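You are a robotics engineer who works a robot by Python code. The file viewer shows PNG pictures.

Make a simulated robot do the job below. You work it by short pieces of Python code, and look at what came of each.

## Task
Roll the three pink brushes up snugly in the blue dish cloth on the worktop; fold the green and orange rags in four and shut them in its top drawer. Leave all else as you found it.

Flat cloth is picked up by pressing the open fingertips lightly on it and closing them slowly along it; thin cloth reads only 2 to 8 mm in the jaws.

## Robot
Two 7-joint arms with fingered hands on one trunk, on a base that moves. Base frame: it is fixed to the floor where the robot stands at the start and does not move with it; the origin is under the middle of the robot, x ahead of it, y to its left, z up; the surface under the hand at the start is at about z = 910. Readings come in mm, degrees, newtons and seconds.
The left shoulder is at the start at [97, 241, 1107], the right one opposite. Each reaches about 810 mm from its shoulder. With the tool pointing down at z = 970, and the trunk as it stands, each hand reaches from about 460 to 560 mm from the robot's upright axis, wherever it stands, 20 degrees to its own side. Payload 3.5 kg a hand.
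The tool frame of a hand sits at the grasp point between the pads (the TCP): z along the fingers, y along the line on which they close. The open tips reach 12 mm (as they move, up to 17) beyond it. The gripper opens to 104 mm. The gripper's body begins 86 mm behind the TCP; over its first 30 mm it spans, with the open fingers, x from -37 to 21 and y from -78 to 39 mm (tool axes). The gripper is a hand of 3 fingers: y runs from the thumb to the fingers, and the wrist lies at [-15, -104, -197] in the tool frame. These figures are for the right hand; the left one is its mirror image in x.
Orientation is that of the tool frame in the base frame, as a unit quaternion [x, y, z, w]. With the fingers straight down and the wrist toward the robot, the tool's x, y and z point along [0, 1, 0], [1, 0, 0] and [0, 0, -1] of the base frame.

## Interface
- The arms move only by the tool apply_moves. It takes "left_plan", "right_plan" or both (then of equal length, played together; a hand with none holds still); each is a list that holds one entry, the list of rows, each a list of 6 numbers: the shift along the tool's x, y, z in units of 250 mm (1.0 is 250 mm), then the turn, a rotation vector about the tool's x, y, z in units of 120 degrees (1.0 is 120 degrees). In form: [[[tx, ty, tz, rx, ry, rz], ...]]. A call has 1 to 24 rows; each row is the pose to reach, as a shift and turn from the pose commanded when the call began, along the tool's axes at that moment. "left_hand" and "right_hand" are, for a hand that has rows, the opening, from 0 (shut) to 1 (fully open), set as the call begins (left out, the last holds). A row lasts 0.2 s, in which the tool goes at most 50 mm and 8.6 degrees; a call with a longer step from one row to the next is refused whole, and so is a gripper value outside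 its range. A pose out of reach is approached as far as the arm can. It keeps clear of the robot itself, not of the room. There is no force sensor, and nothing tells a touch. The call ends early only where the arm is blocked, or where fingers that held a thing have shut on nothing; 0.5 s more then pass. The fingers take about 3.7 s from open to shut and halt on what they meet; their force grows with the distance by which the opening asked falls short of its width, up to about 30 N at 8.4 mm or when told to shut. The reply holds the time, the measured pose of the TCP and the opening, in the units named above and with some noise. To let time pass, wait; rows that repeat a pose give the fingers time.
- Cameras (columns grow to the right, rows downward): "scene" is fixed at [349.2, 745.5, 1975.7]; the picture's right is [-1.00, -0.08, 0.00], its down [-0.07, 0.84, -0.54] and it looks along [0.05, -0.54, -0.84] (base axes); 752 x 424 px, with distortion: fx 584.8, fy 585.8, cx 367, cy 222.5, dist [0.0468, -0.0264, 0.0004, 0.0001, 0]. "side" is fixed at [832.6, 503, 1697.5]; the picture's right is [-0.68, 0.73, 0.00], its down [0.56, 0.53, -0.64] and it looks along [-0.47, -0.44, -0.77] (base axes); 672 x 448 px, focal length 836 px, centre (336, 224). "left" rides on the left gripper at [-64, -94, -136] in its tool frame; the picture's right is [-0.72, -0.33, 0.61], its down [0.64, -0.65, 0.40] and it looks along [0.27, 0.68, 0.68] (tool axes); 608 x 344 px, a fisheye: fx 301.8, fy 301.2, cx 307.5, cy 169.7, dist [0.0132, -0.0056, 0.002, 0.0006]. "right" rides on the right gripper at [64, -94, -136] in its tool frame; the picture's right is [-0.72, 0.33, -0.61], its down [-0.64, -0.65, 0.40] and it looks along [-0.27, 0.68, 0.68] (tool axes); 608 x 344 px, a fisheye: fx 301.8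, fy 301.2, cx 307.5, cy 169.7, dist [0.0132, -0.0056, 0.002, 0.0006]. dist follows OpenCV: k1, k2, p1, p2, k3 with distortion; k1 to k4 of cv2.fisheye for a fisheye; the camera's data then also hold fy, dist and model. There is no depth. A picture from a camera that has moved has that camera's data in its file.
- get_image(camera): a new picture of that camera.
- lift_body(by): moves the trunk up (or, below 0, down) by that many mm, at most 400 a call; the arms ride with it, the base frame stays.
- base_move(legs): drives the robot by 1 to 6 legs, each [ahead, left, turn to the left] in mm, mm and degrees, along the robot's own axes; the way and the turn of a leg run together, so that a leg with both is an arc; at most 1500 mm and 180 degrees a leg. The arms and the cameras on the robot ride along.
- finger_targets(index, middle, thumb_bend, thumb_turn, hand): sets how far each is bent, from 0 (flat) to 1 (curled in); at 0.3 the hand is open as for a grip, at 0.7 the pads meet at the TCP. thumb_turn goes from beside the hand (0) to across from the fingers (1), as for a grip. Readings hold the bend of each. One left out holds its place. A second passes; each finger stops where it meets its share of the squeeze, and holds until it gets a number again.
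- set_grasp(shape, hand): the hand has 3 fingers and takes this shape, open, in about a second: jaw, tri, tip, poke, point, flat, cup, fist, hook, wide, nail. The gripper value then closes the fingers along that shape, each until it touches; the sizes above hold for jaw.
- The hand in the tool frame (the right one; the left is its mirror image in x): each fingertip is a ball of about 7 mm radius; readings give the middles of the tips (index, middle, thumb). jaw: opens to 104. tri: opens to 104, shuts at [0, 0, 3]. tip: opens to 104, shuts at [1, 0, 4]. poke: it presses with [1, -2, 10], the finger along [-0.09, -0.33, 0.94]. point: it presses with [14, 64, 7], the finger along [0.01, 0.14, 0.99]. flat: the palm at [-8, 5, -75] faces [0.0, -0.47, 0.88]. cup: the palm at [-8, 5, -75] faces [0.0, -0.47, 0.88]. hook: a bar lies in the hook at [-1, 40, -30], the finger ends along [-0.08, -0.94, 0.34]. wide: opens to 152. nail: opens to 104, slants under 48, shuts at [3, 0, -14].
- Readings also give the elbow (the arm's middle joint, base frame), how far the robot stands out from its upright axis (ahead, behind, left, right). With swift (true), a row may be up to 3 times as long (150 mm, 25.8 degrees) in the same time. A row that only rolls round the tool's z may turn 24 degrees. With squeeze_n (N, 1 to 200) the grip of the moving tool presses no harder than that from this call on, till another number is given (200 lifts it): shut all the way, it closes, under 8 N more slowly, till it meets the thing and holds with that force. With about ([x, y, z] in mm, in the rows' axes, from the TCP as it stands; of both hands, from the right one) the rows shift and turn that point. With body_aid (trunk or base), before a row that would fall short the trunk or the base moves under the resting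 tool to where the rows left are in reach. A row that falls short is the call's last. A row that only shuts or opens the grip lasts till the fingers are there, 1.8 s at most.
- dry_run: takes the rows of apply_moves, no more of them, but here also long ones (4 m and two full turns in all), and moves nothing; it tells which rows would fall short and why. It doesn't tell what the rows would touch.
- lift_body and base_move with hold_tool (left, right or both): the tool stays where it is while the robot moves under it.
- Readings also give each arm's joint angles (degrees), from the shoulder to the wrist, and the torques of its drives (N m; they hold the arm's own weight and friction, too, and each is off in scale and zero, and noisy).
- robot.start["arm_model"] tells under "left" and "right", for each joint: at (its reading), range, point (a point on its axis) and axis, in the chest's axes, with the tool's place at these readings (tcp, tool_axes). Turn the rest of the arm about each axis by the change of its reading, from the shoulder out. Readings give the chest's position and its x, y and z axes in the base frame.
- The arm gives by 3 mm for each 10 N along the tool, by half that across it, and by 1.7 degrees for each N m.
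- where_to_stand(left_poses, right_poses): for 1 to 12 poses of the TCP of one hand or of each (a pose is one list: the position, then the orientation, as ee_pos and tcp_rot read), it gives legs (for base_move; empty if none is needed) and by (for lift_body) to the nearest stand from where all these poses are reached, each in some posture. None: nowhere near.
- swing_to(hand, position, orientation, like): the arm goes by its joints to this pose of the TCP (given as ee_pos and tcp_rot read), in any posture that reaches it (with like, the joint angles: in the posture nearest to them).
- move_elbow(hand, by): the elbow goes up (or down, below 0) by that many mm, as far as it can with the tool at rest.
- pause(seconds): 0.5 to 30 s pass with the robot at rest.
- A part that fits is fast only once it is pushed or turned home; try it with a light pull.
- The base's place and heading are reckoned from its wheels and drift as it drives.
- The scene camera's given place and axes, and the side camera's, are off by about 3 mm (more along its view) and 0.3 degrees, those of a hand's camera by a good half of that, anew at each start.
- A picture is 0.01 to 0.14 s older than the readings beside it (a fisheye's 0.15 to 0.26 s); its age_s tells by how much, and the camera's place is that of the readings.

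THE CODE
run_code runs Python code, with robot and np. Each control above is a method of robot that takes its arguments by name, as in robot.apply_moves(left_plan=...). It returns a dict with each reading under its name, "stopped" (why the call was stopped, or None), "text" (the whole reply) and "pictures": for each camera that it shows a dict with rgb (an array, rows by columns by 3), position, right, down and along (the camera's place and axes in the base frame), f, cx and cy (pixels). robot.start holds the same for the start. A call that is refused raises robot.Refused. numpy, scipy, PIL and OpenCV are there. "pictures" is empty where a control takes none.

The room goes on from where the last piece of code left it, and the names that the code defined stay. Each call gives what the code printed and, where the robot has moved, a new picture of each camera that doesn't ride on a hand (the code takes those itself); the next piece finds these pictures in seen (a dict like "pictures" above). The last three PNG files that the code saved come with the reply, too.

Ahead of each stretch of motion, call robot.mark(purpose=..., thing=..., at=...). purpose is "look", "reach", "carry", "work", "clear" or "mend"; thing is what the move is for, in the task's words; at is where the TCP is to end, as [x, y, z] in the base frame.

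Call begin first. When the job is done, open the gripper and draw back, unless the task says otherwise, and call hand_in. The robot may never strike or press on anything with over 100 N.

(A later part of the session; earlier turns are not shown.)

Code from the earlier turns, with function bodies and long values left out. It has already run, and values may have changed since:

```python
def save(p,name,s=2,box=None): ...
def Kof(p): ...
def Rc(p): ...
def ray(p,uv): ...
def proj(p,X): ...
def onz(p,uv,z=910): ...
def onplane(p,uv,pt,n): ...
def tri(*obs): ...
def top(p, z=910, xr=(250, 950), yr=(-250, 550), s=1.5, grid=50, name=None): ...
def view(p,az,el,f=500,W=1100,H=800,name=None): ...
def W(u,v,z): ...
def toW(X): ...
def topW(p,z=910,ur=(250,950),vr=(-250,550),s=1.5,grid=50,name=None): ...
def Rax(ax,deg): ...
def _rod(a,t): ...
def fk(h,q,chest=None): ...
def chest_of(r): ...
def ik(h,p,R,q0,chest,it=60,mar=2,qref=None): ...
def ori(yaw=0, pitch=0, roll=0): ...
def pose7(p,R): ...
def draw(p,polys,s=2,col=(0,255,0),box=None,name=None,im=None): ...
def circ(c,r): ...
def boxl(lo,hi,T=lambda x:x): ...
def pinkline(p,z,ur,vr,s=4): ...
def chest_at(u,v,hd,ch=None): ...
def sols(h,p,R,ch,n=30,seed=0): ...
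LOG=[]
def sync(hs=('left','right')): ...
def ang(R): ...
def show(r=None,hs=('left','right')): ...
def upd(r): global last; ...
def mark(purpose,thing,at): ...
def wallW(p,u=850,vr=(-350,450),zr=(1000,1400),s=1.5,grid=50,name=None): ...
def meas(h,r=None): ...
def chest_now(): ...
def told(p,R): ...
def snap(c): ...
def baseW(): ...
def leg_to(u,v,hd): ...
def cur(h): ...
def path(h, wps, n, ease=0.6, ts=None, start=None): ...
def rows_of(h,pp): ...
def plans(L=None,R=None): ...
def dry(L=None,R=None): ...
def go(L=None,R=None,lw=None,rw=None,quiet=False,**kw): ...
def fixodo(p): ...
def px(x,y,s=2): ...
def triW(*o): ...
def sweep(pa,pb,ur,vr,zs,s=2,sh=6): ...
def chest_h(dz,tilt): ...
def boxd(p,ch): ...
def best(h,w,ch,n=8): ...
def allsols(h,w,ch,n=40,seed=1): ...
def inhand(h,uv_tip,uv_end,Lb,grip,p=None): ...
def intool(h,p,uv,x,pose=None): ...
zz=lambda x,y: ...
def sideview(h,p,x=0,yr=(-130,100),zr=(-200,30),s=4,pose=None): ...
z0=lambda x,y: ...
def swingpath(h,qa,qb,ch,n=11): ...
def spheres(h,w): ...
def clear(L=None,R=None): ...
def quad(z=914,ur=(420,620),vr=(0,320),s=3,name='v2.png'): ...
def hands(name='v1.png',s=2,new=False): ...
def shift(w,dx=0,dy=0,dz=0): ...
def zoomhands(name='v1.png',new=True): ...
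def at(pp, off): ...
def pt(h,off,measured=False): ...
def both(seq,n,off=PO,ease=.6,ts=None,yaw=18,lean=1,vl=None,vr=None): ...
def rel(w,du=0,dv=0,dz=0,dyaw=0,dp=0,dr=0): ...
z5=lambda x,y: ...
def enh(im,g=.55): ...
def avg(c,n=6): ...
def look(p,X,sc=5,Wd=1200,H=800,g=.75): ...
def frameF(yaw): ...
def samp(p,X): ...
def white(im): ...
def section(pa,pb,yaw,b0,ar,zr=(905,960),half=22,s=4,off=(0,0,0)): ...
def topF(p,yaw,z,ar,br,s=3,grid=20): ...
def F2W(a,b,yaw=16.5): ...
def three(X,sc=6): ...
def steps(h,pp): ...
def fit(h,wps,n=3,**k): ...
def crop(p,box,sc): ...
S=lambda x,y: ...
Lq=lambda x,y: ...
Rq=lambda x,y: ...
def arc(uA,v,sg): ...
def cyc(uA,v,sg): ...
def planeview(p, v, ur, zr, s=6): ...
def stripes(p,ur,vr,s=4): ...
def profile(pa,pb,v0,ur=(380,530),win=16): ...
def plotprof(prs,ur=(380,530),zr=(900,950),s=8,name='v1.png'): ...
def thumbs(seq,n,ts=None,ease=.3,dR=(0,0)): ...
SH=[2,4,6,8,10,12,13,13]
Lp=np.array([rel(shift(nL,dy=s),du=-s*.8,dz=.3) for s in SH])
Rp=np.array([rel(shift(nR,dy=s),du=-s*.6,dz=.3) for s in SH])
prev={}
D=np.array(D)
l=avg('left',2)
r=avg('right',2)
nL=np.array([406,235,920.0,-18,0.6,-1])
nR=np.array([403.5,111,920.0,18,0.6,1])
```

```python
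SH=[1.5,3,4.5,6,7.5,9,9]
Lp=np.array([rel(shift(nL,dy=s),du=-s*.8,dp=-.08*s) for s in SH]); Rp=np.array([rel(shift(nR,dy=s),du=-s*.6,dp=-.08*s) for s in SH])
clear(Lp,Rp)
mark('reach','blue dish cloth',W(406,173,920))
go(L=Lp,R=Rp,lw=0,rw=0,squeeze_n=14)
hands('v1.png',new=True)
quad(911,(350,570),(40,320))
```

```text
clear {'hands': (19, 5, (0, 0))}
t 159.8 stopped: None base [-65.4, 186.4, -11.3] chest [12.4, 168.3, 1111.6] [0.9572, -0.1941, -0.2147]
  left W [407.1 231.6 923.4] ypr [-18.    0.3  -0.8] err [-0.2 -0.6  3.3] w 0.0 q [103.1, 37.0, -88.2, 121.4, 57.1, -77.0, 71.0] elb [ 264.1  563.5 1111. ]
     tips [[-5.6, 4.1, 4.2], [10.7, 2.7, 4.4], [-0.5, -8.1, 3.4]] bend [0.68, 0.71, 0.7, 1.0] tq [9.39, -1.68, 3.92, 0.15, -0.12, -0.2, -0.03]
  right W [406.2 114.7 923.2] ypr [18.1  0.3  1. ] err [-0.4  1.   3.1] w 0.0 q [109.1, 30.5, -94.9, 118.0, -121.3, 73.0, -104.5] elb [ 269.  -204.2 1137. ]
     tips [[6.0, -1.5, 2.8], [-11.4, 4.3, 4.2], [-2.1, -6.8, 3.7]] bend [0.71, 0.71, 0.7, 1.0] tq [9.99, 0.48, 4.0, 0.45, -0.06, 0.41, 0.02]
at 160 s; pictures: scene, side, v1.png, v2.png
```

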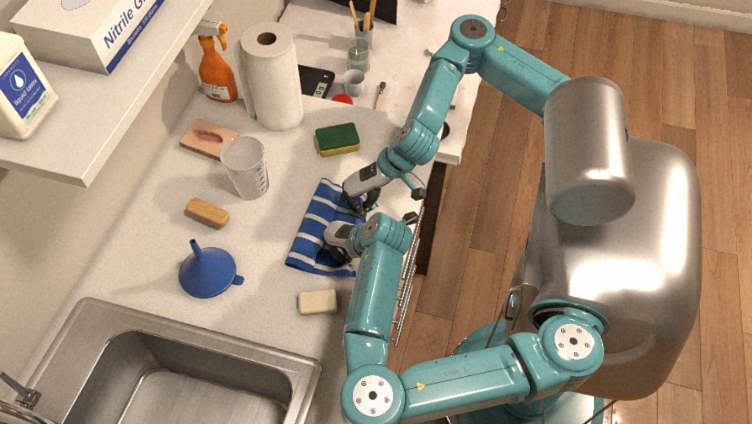

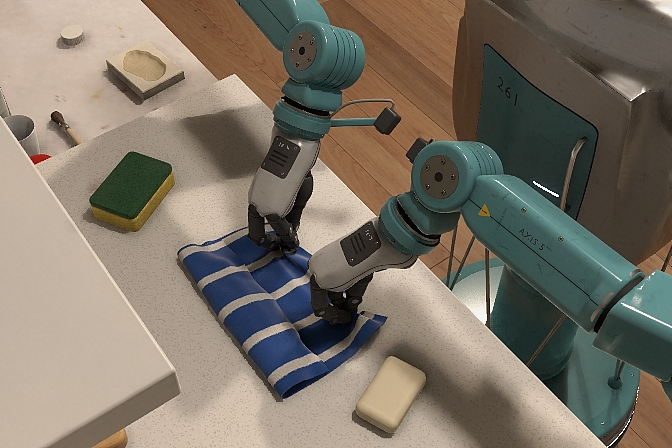

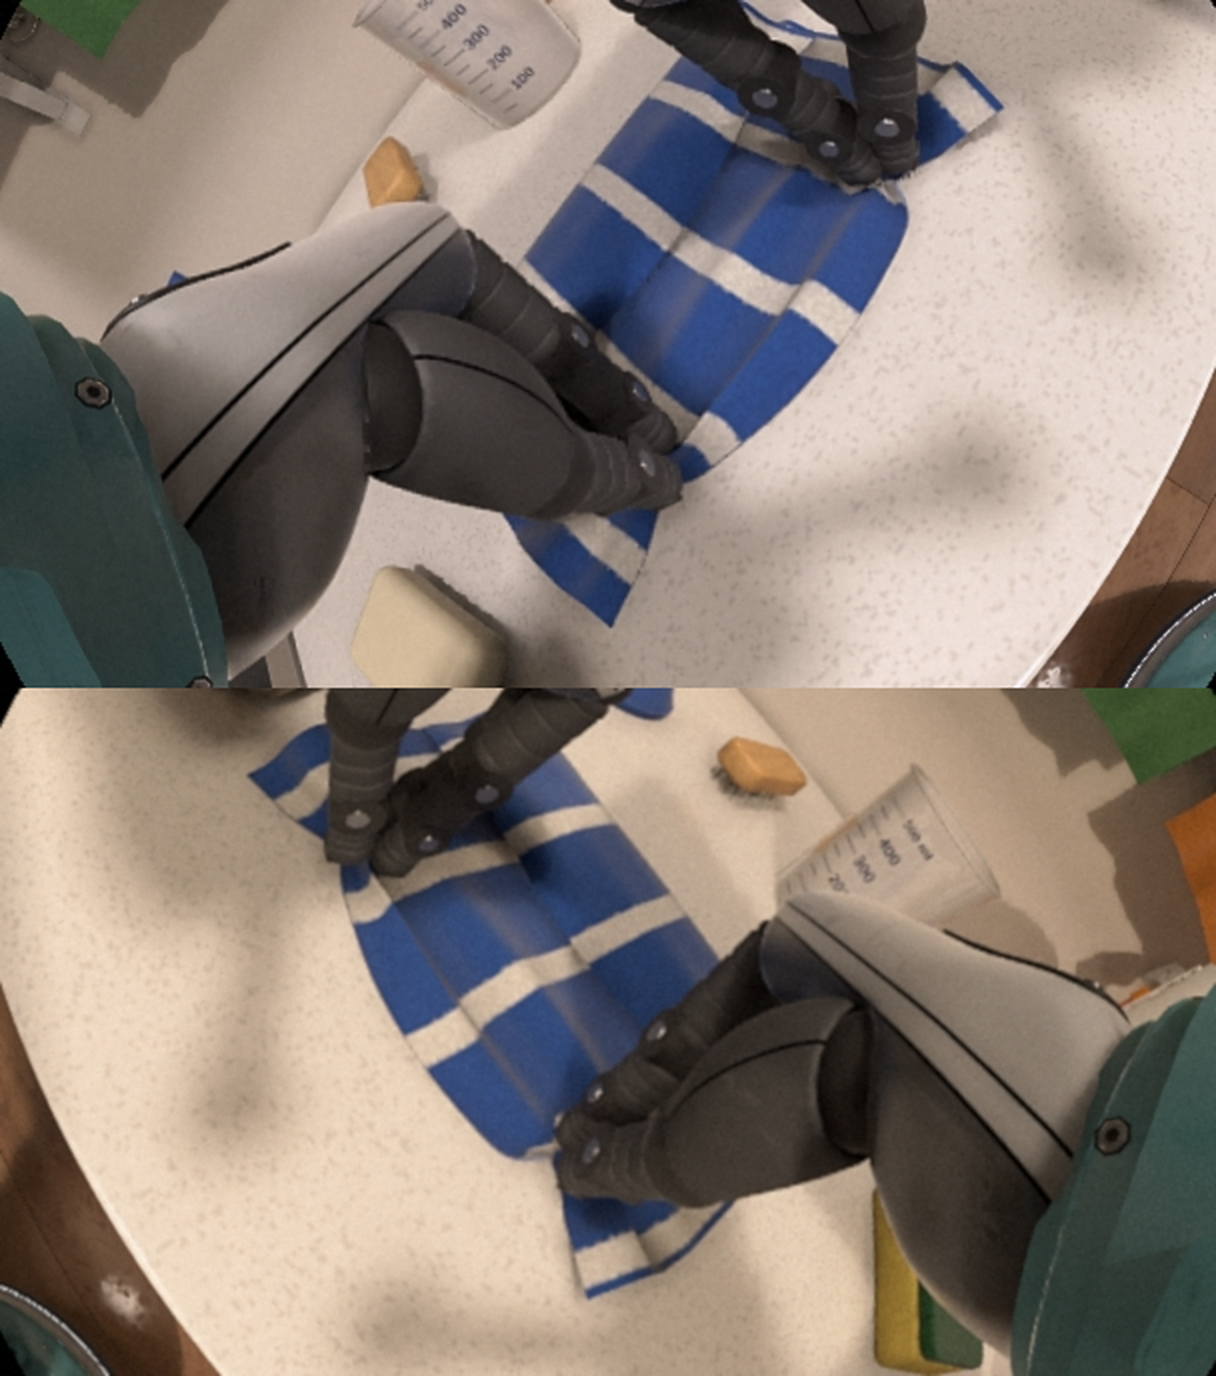

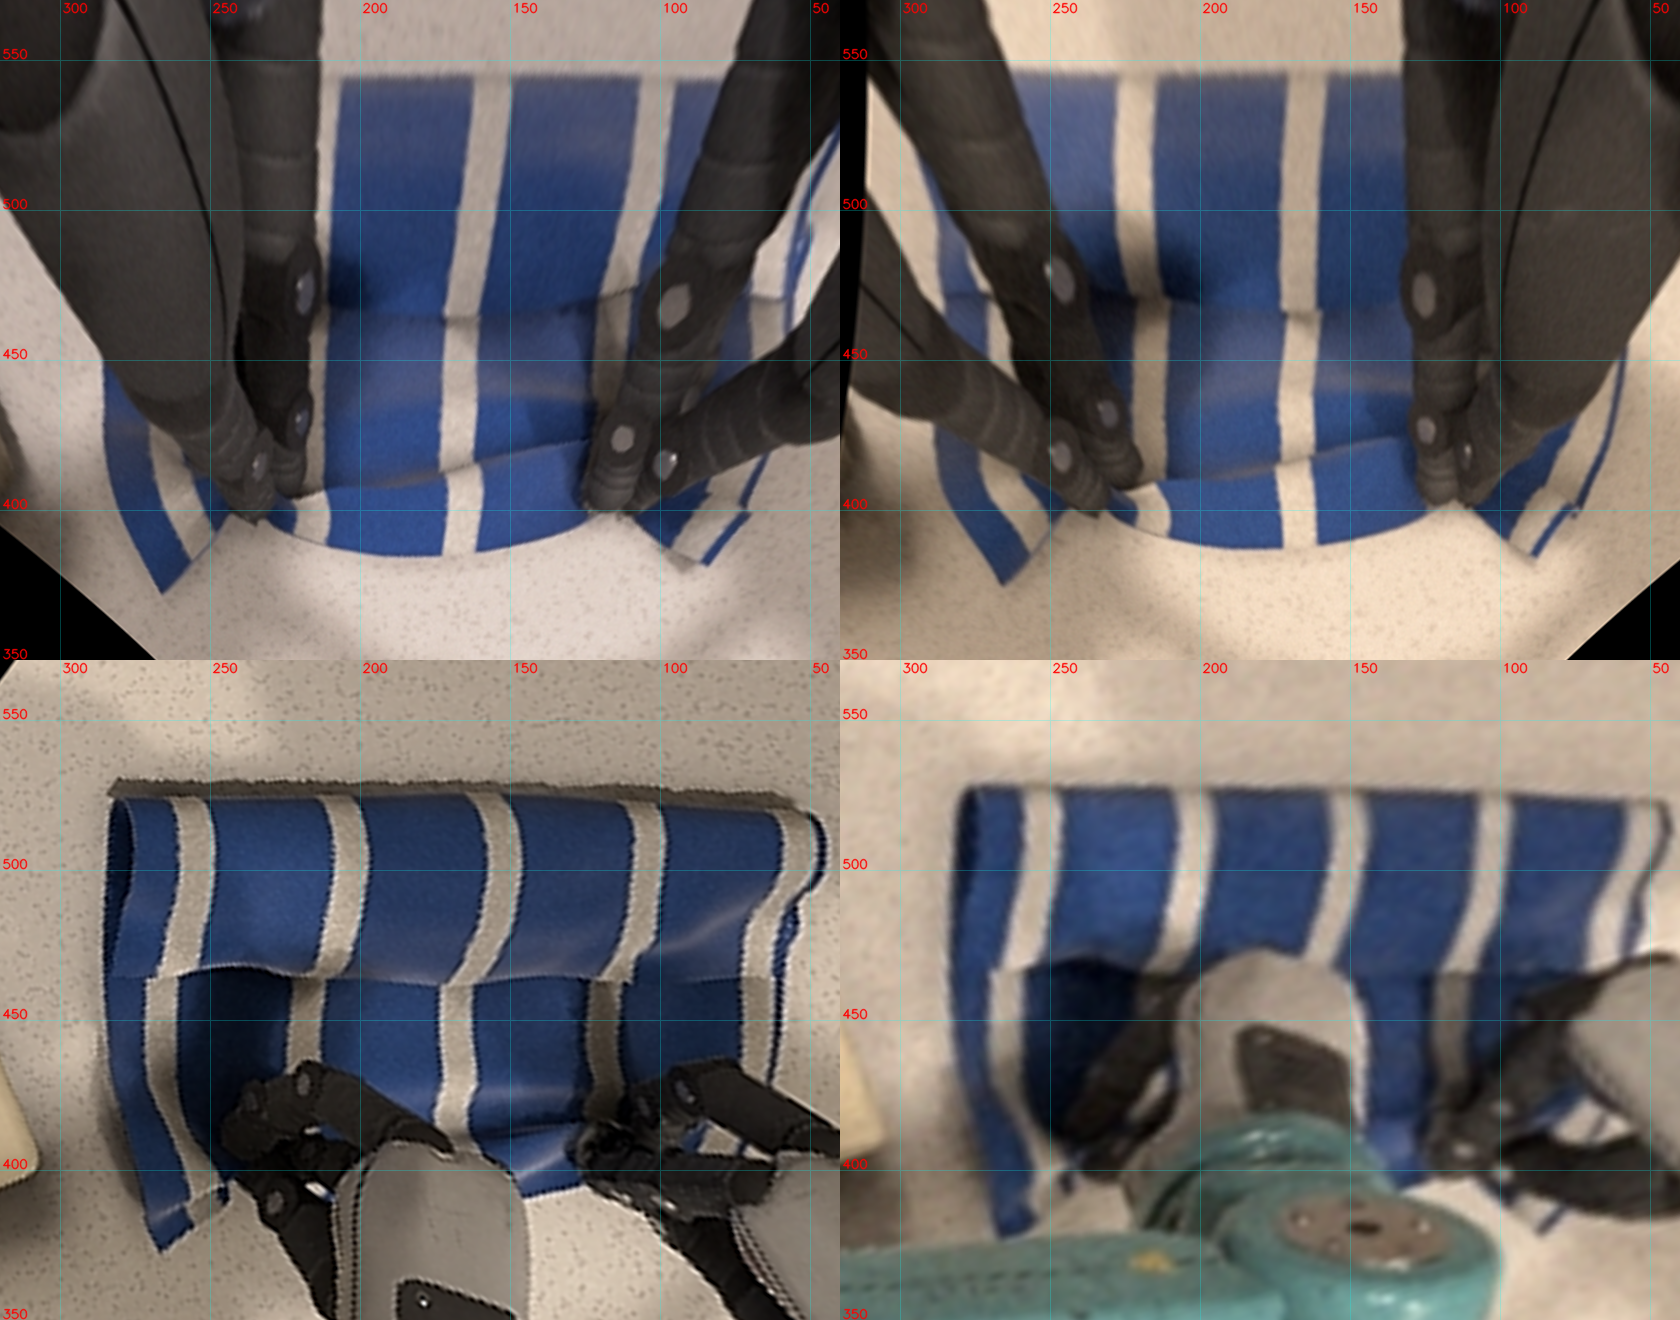

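```python
PO2=np.array([0,-2,4.5])
print(pt('left',PO2),pt('right',PO2))
mark('work','blue dish cloth',W(540,173,935))
Lp,Rp=both([(409,933,0),(428,950,-2)],6,off=PO2,ease=.4,vl=234,vr=113)
clear(Lp,Rp)
go(L=Lp,R=Rp)
hands('v1.png',new=True)
```

```text
[405.4 232.8 915.6 -18.   -0.1  -1. ] [404.7 113.2 915.6  18.   -0.1   1. ]
clear {'hands': (18, 5, (0, 0))}
t 162.0 stopped: None base [-65.4, 186.4, -11.3] chest [13.2, 168.1, 1111.5] [0.957, -0.1941, -0.2155]
  left W [430.  233.3 954.5] ypr [-18.   -1.8  -0.8] err [-0.  -0.1  0.1] w 0.0 q [106.1, 35.2, -85.1, 114.0, 64.7, -78.0, 64.0] elb [ 267.7  555.  1126. ]
     tips [[-7.2, 1.1, 3.7], [10.4, 2.0, 4.7], [0.3, -6.7, 4.8]] bend [0.7, 0.71, 0.7, 1.0] tq [12.72, -1.89, 6.15, -0.36, -0.54, 0.23, 0.0]
  right W [429.5 113.7 954.9] ypr [18.  -2.   1.1] err [-0.5  0.1  0.5] w 0.0 q [112.1, 28.9, -92.0, 110.1, -112.5, 73.4, -112.6] elb [ 270.7 -196.8 1153. ]
     tips [[6.6, 1.1, 2.9], [-10.6, 5.6, 5.2], [-3.5, -4.6, 2.9]] bend [0.71, 0.7, 0.7, 1.0] tq [13.44, 0.03, 6.33, 0.28, -0.5, -0.25, 0.15]
at 162 s; pictures: scene, side, v1.png
```

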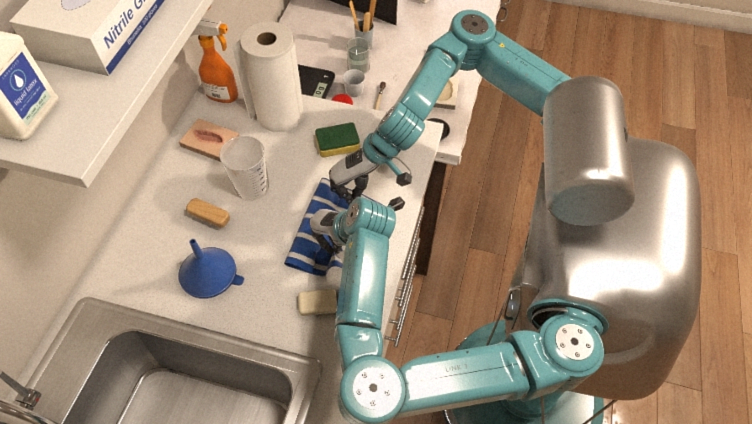

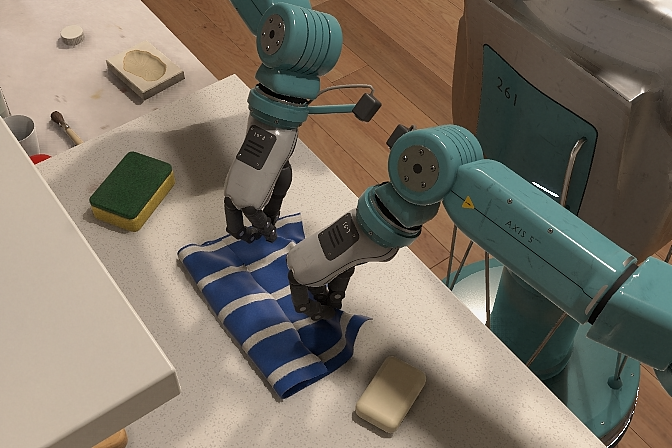

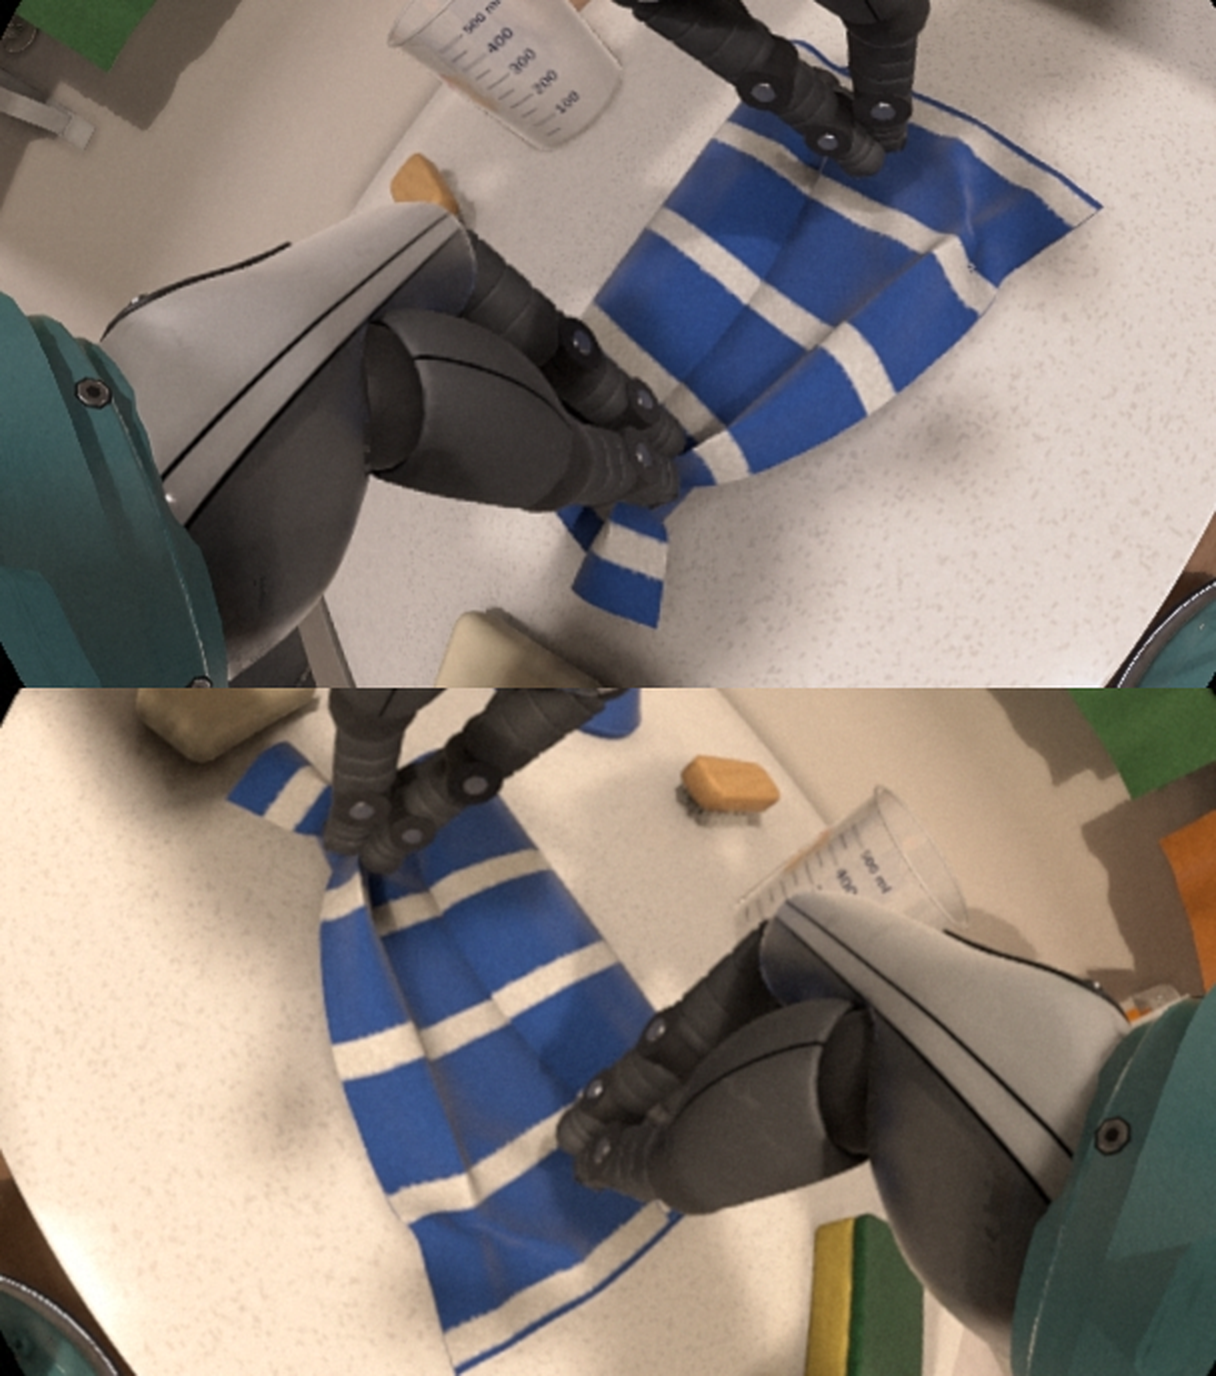

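```python
l=avg('left',3); r=avg('right',3)
for nm,a,b in [('corner',(1101,207),(457,1372)),('s120 R',(997,288),(414,1222)),('s120 L',(977,313),(388,1196)),('s170 R',(893,392),(343,1080)),('s170 L',(867,415),(334,1046)),('s220 R',(748,474),(322,922)),('ridge120',(940,245),(473,1190)),('ridge170',(840,335),(420,1045))]:
    print(nm,triW((l,px(*a)),(r,px(b[0],b[1]-688))))
plotprof([profile(l,r,v0,ur=(380,530)) for v0 in (167,120)],ur=(380,530))
quad(915,(350,570),(40,320))
```

```text
corner (array([364.4,  81.5, 912.6]), [1.1, 1.1])
s120 R (array([384.4, 125.6, 914.3]), [1.8, 1.8])
s120 L (array([384.4, 136.7, 914.4]), [0.3, 0.3])
s170 R (array([392.5, 173. , 919.3]), [0.5, 0.5])
s170 L (array([395.4, 183.3, 920.4]), [0.9, 0.9])
s220 R (array([411.7, 219.2, 929.1]), [0.4, 0.4])
ridge120 (array([407. , 121.7, 917.5]), [0.6, 0.6])
ridge170 (array([414.7, 168.1, 930.1]), [1.6, 1.6])
at 163 s; pictures: v1.png, v2.png
```

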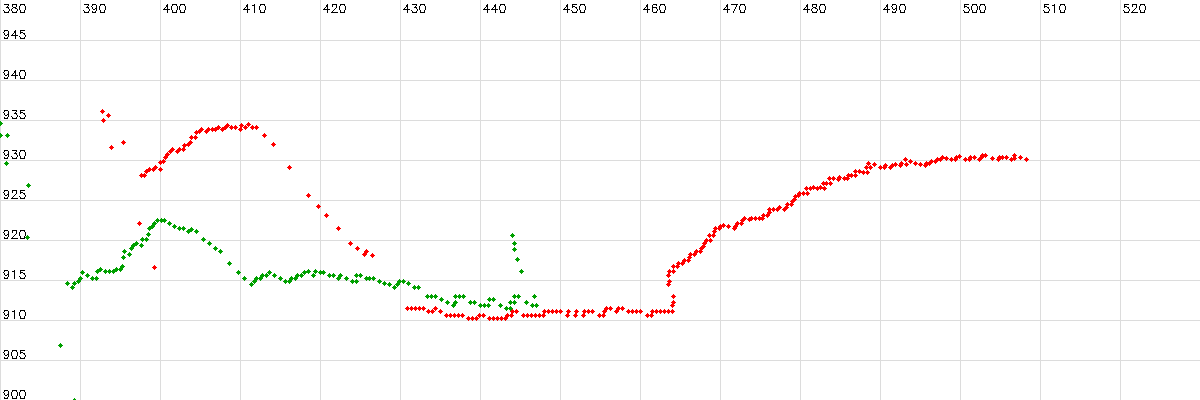

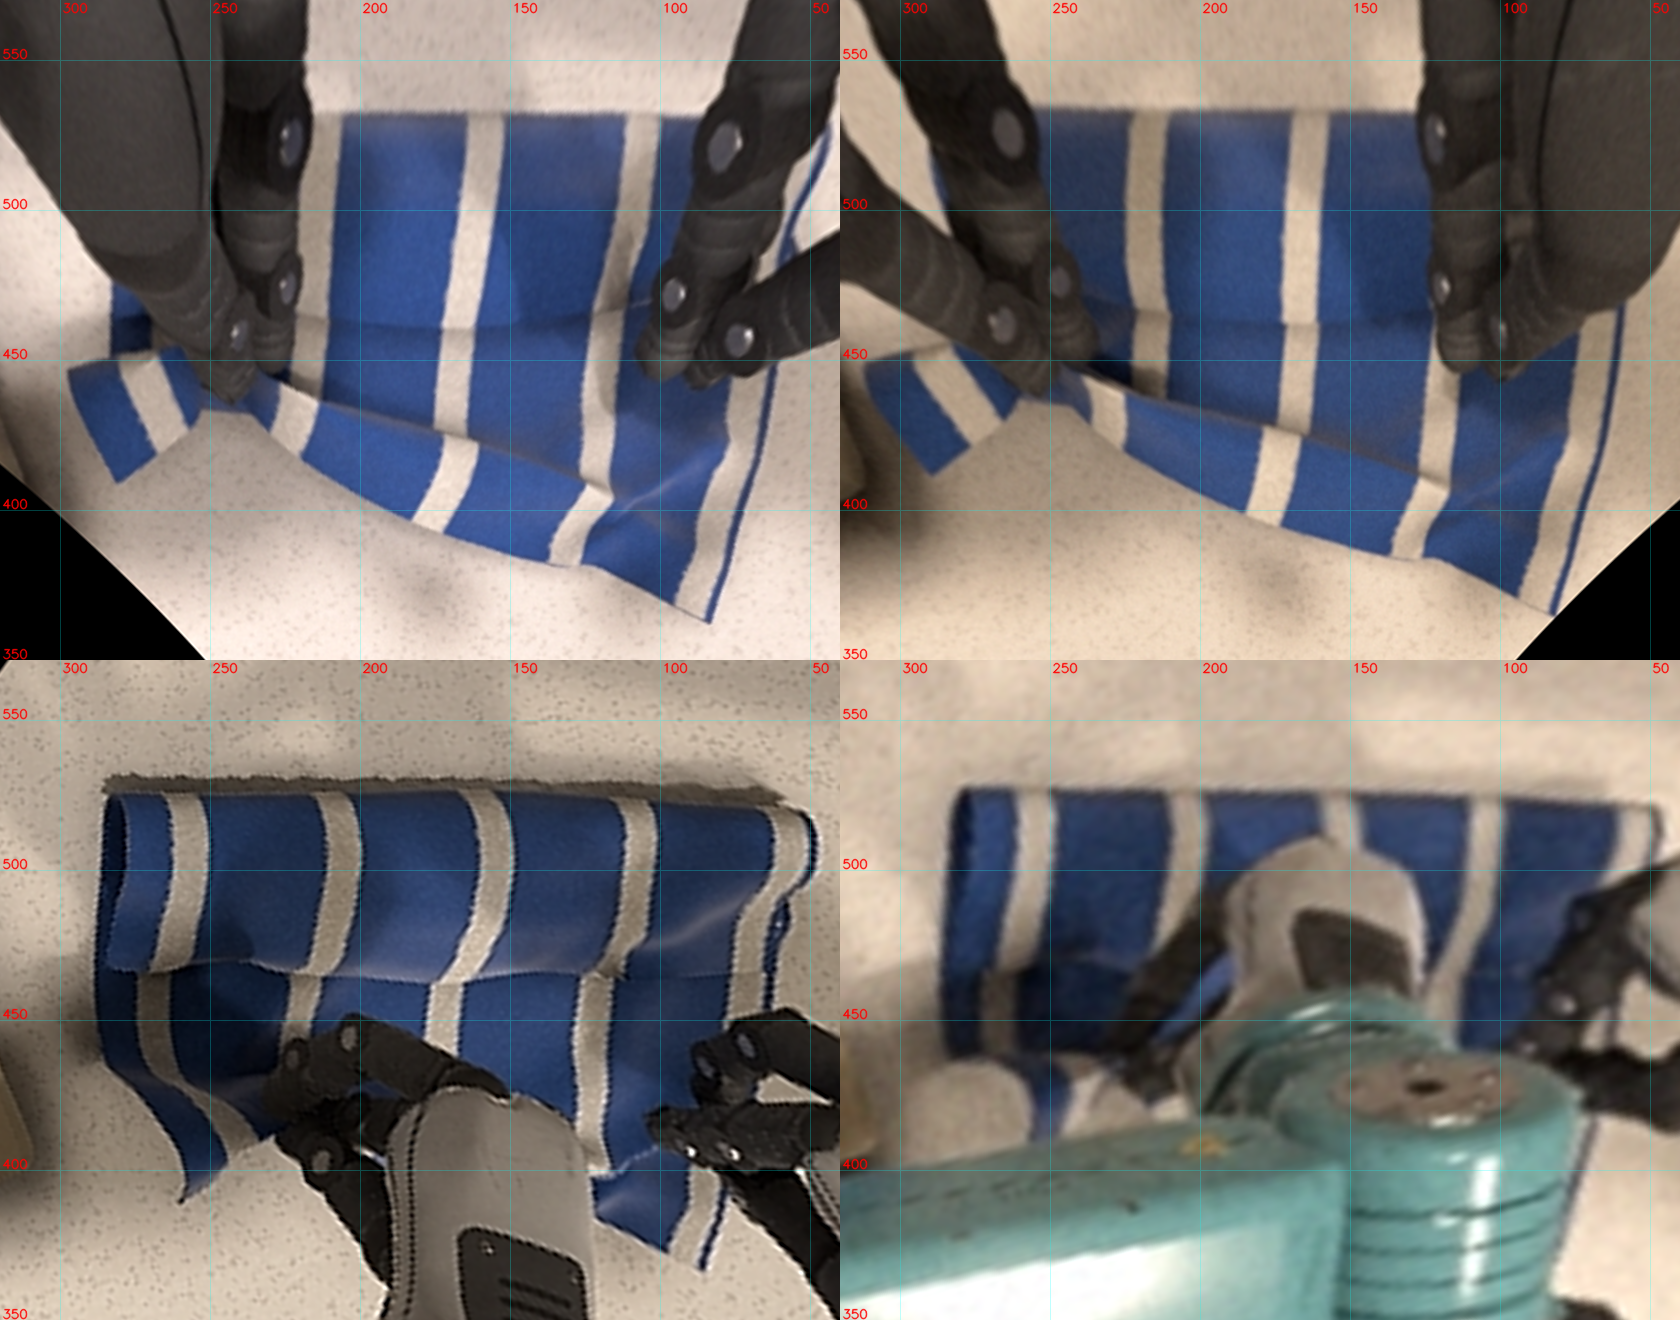

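```python
Lp=at(path('left',[(450,236,974,-20,-2,-1)],7,.4,start=pt('left',PO2)),PO2)
Rp=path('right',[(414,116,965,24,0,1)],7)
clear(Lp,Rp)
mark('mend','blue dish cloth',W(414,120,935))
go(L=Lp,R=Rp,rw=40)
l=avg('left',3); r=avg('right',3)
hands('v1.png')
quad(925,(350,570),(40,320))
```

```text
clear {'hands': (19, 0, (0, 0))}
t 164.9 stopped: None base [-65.4, 186.4, -11.3] chest [13.2, 168.0, 1111.5] [0.957, -0.1941, -0.2156]
  left W [452.5 235.6 978.9] ypr [-19.9  -2.1  -1.1] err [0.5 0.2 0.5] w 0.0 q [107.8, 34.2, -82.9, 107.3, 69.3, -77.3, 56.2] elb [ 269.7  550.3 1136. ]
     tips [[-7.2, 1.1, 3.7], [10.4, 2.0, 4.7], [0.3, -6.7, 4.8]] bend [0.7, 0.71, 0.7, 1.0] tq [13.22, -2.11, 6.27, -0.44, -0.38, 0.23, -0.02]
  right W [413.8 115.8 964.9] ypr [23.9 -0.2  0.8] err [-0.2 -0.2 -0.1] w 41.1 q [112.7, 31.2, -90.9, 114.6, -112.4, 71.6, -115.7] elb [ 264.7 -208.1 1155. ]
     tips [[5.9, 26.6, 4.1], [-11.5, 27.7, 4.1], [-1.4, -27.6, 2.7]] bend [0.54, 0.54, 0.53, 1.0] tq [12.91, -0.27, 6.18, -0.17, -0.37, -0.3, 0.09]
at 165 s; pictures: scene, side, v1.png, v2.png
```

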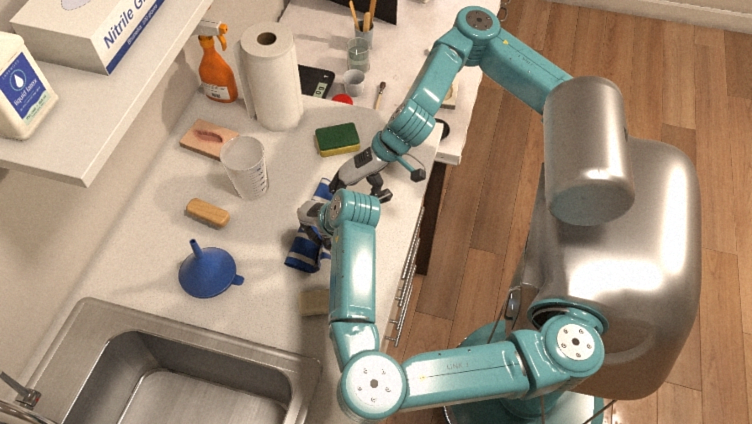

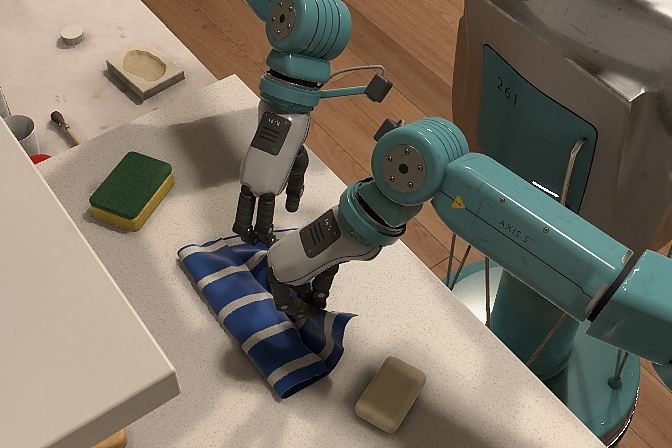

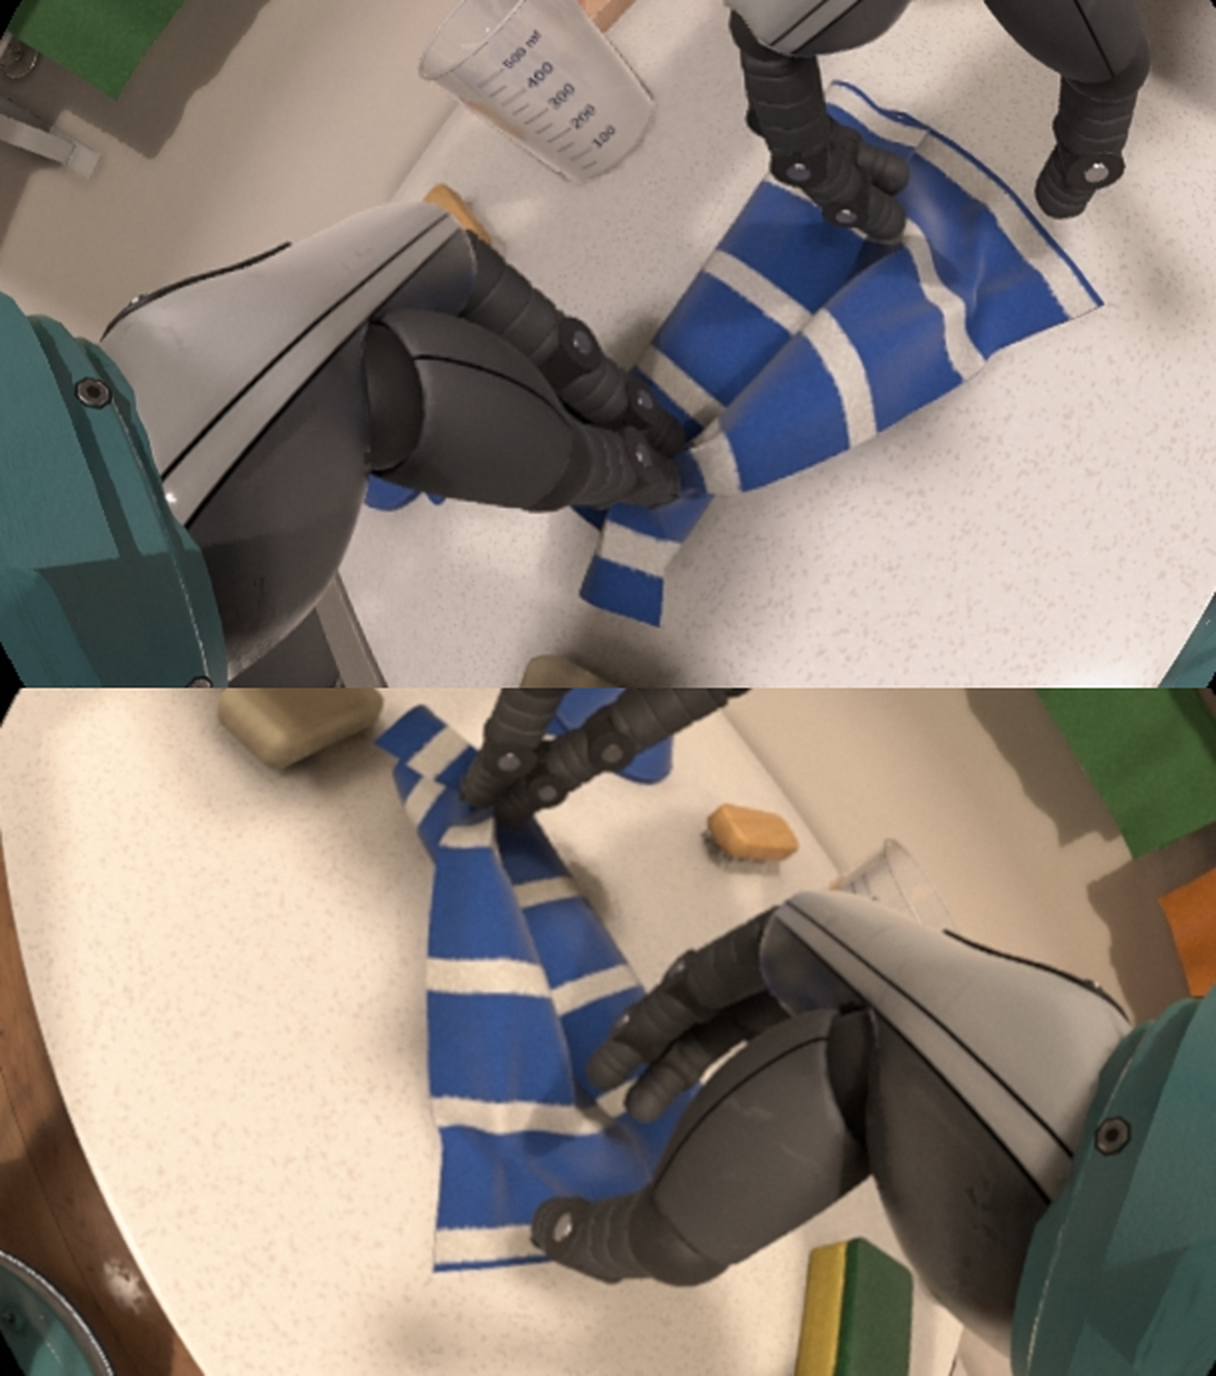

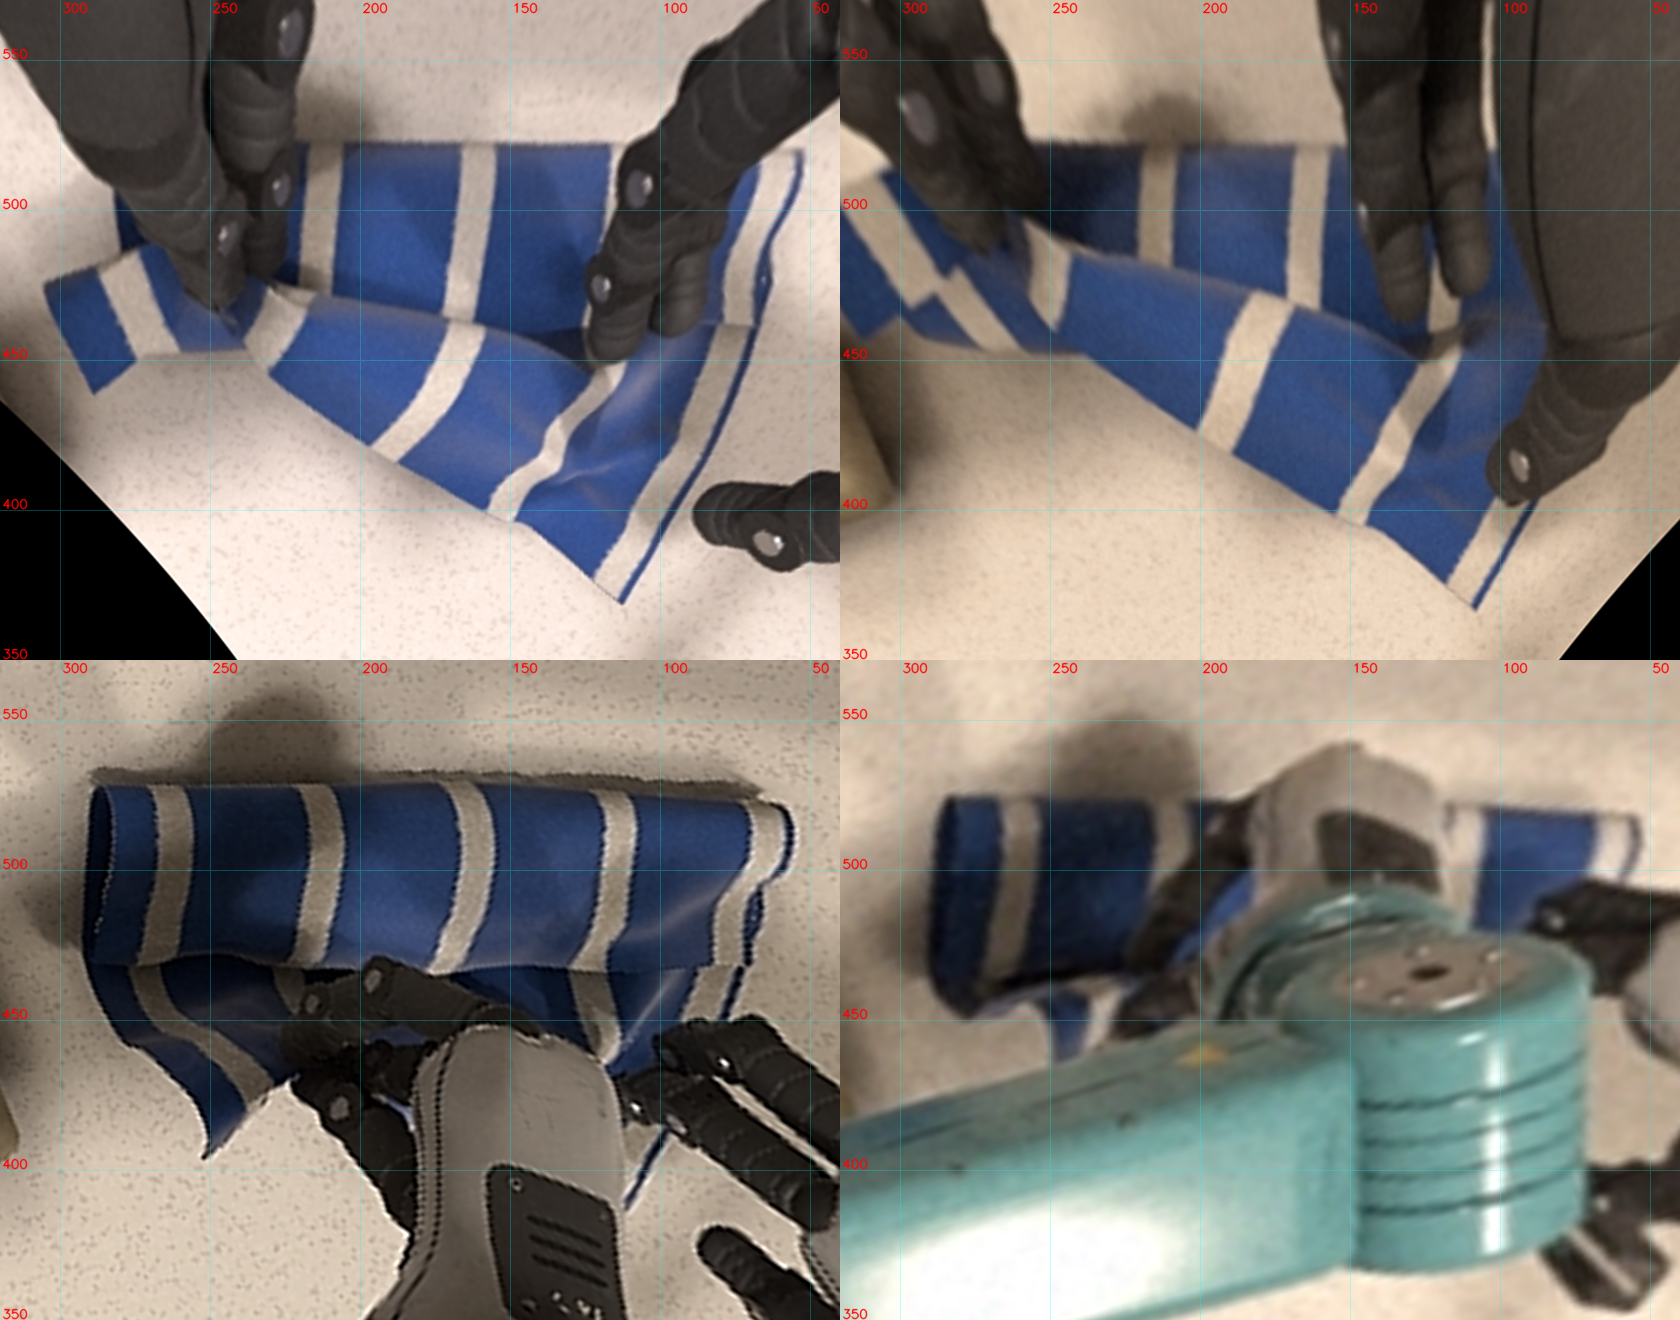

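```python
for nm,a,b in [('corner',(1103,304),(434,1272)),('s75',(1083,314),(436,1232)),('s120 R',(987,362),(437,1128)),('s120 L',(966,380),(432,1097)),('s170 R',(877,433),(428,990)),('s170 L',(850,449),(427,957)),('s220 R',(741,492),(440,846)),('cornerL',(660,626),(376,743))]:
    print(nm,triW((l,px(*a)),(r,px(b[0],b[1]-688))))
def edgecurve(pa,A,pb,B):
    # A,B pixel polylines (2x, own picture) of the same curve; intersect ray surfaces
    out=[]; Bd=np.array([np.interp(np.linspace(0,len(B)-1,300),range(len(B)),[b[k] for b in B]) for k in (0,1)]).T
    for a in A:
        best=min((triW((pa,px(*a)),(pb,px(*b))) for b in Bd[::3]),key=lambda x:x[1][0]); out.append(best[0])
    return np.array(out)
print(edgecurve(l,[(893,392)][:0]+[(976,372),(950,310),(925,260),(912,228)],r,[(434,1112),(480,1116),(530,1119),(580,1118),(610,1105)]))
print(edgecurve(l,[(863,441),(858,400),(845,360),(820,322)],r,[(427,973),(470,975),(510,977),(548,979)]))
```

```text
corner (array([370.3, 106.3, 912.8]), [0.6, 0.6])
s75 (array([374.4, 117.7, 923.5]), [0.9, 0.9])
s120 R (array([398.3, 145.8, 916.3]), [0.7, 0.7])
s120 L (array([401. , 155.7, 919.6]), [0.8, 0.8])
s170 R (array([414.4, 187.9, 931. ]), [0.9, 0.9])
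s170 L (array([417. , 197.2, 936.8]), [0.9, 0.9])
s220 R (array([429.3, 226.7, 958.3]), [0.8, 0.8])
cornerL (array([419.8, 270.2, 966.9]), [1.4, 1.4])
[[ 329.   228.3 1190. ]
 [ 323.7  232.3 1185.3]
 [ 318.8  235.7 1182.7]
 [ 315.7  238.5 1182.6]]
[[ 312.7  216.  1213.5]
 [ 308.4  221.1 1212.2]
 [ 304.   225.2 1208.8]
 [ 300.7  226.6 1204. ]]
at 165 s; pictures: none, as the robot has not moved
```

```python
Lp=at(path('left',[(425,235,953,-19,-1,-1),(402,234,926,-18,0,-1)],8,.4,start=pt('left',PO2)),PO2)
Rp=path('right',[(402,108,941,18,.6,1)],8)
clear(Lp,Rp)
go(L=Lp,R=Rp,rw=43)
l=avg('left',3); r=avg('right',3)
hands('v1.png')
quad(912,(330,550),(40,320))
```

```text
clear {'hands': (28, 7, (0, 0))}
t 166.9 stopped: None base [-65.4, 186.4, -11.3] chest [13.1, 168.0, 1111.6] [0.9571, -0.1941, -0.2154]
  left W [403.6 233.2 930.7] ypr [-17.8  -0.2  -1.1] err [-0.4 -0.2  0.2] w 0.0 q [103.5, 37.3, -87.0, 122.1, 58.5, -78.2, 71.0] elb [ 262.7  565.2 1114. ]
     tips [[-7.2, 1.1, 3.7], [10.4, 2.0, 4.7], [0.3, -6.7, 4.8]] bend [0.7, 0.71, 0.7, 1.0] tq [11.37, -1.91, 5.95, -0.09, -0.49, 0.22, -0.02]
  right W [402.1 108.1 940.7] ypr [18.1  0.4  1.1] err [ 0.1  0.1 -0.3] w 42.6 q [110.6, 32.0, -93.0, 119.6, -118.8, 74.5, -105.4] elb [ 265.4 -212.  1144. ]
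     tips [[5.4, 27.9, 4.4], [-10.7, 28.3, 3.9], [-0.1, -28.9, 3.1]] bend [0.54, 0.54, 0.53, 1.0] tq [12.6, -0.19, 6.08, -0.04, -0.4, -0.22, 0.05]
at 167 s; pictures: scene, side, v1.png, v2.png
```

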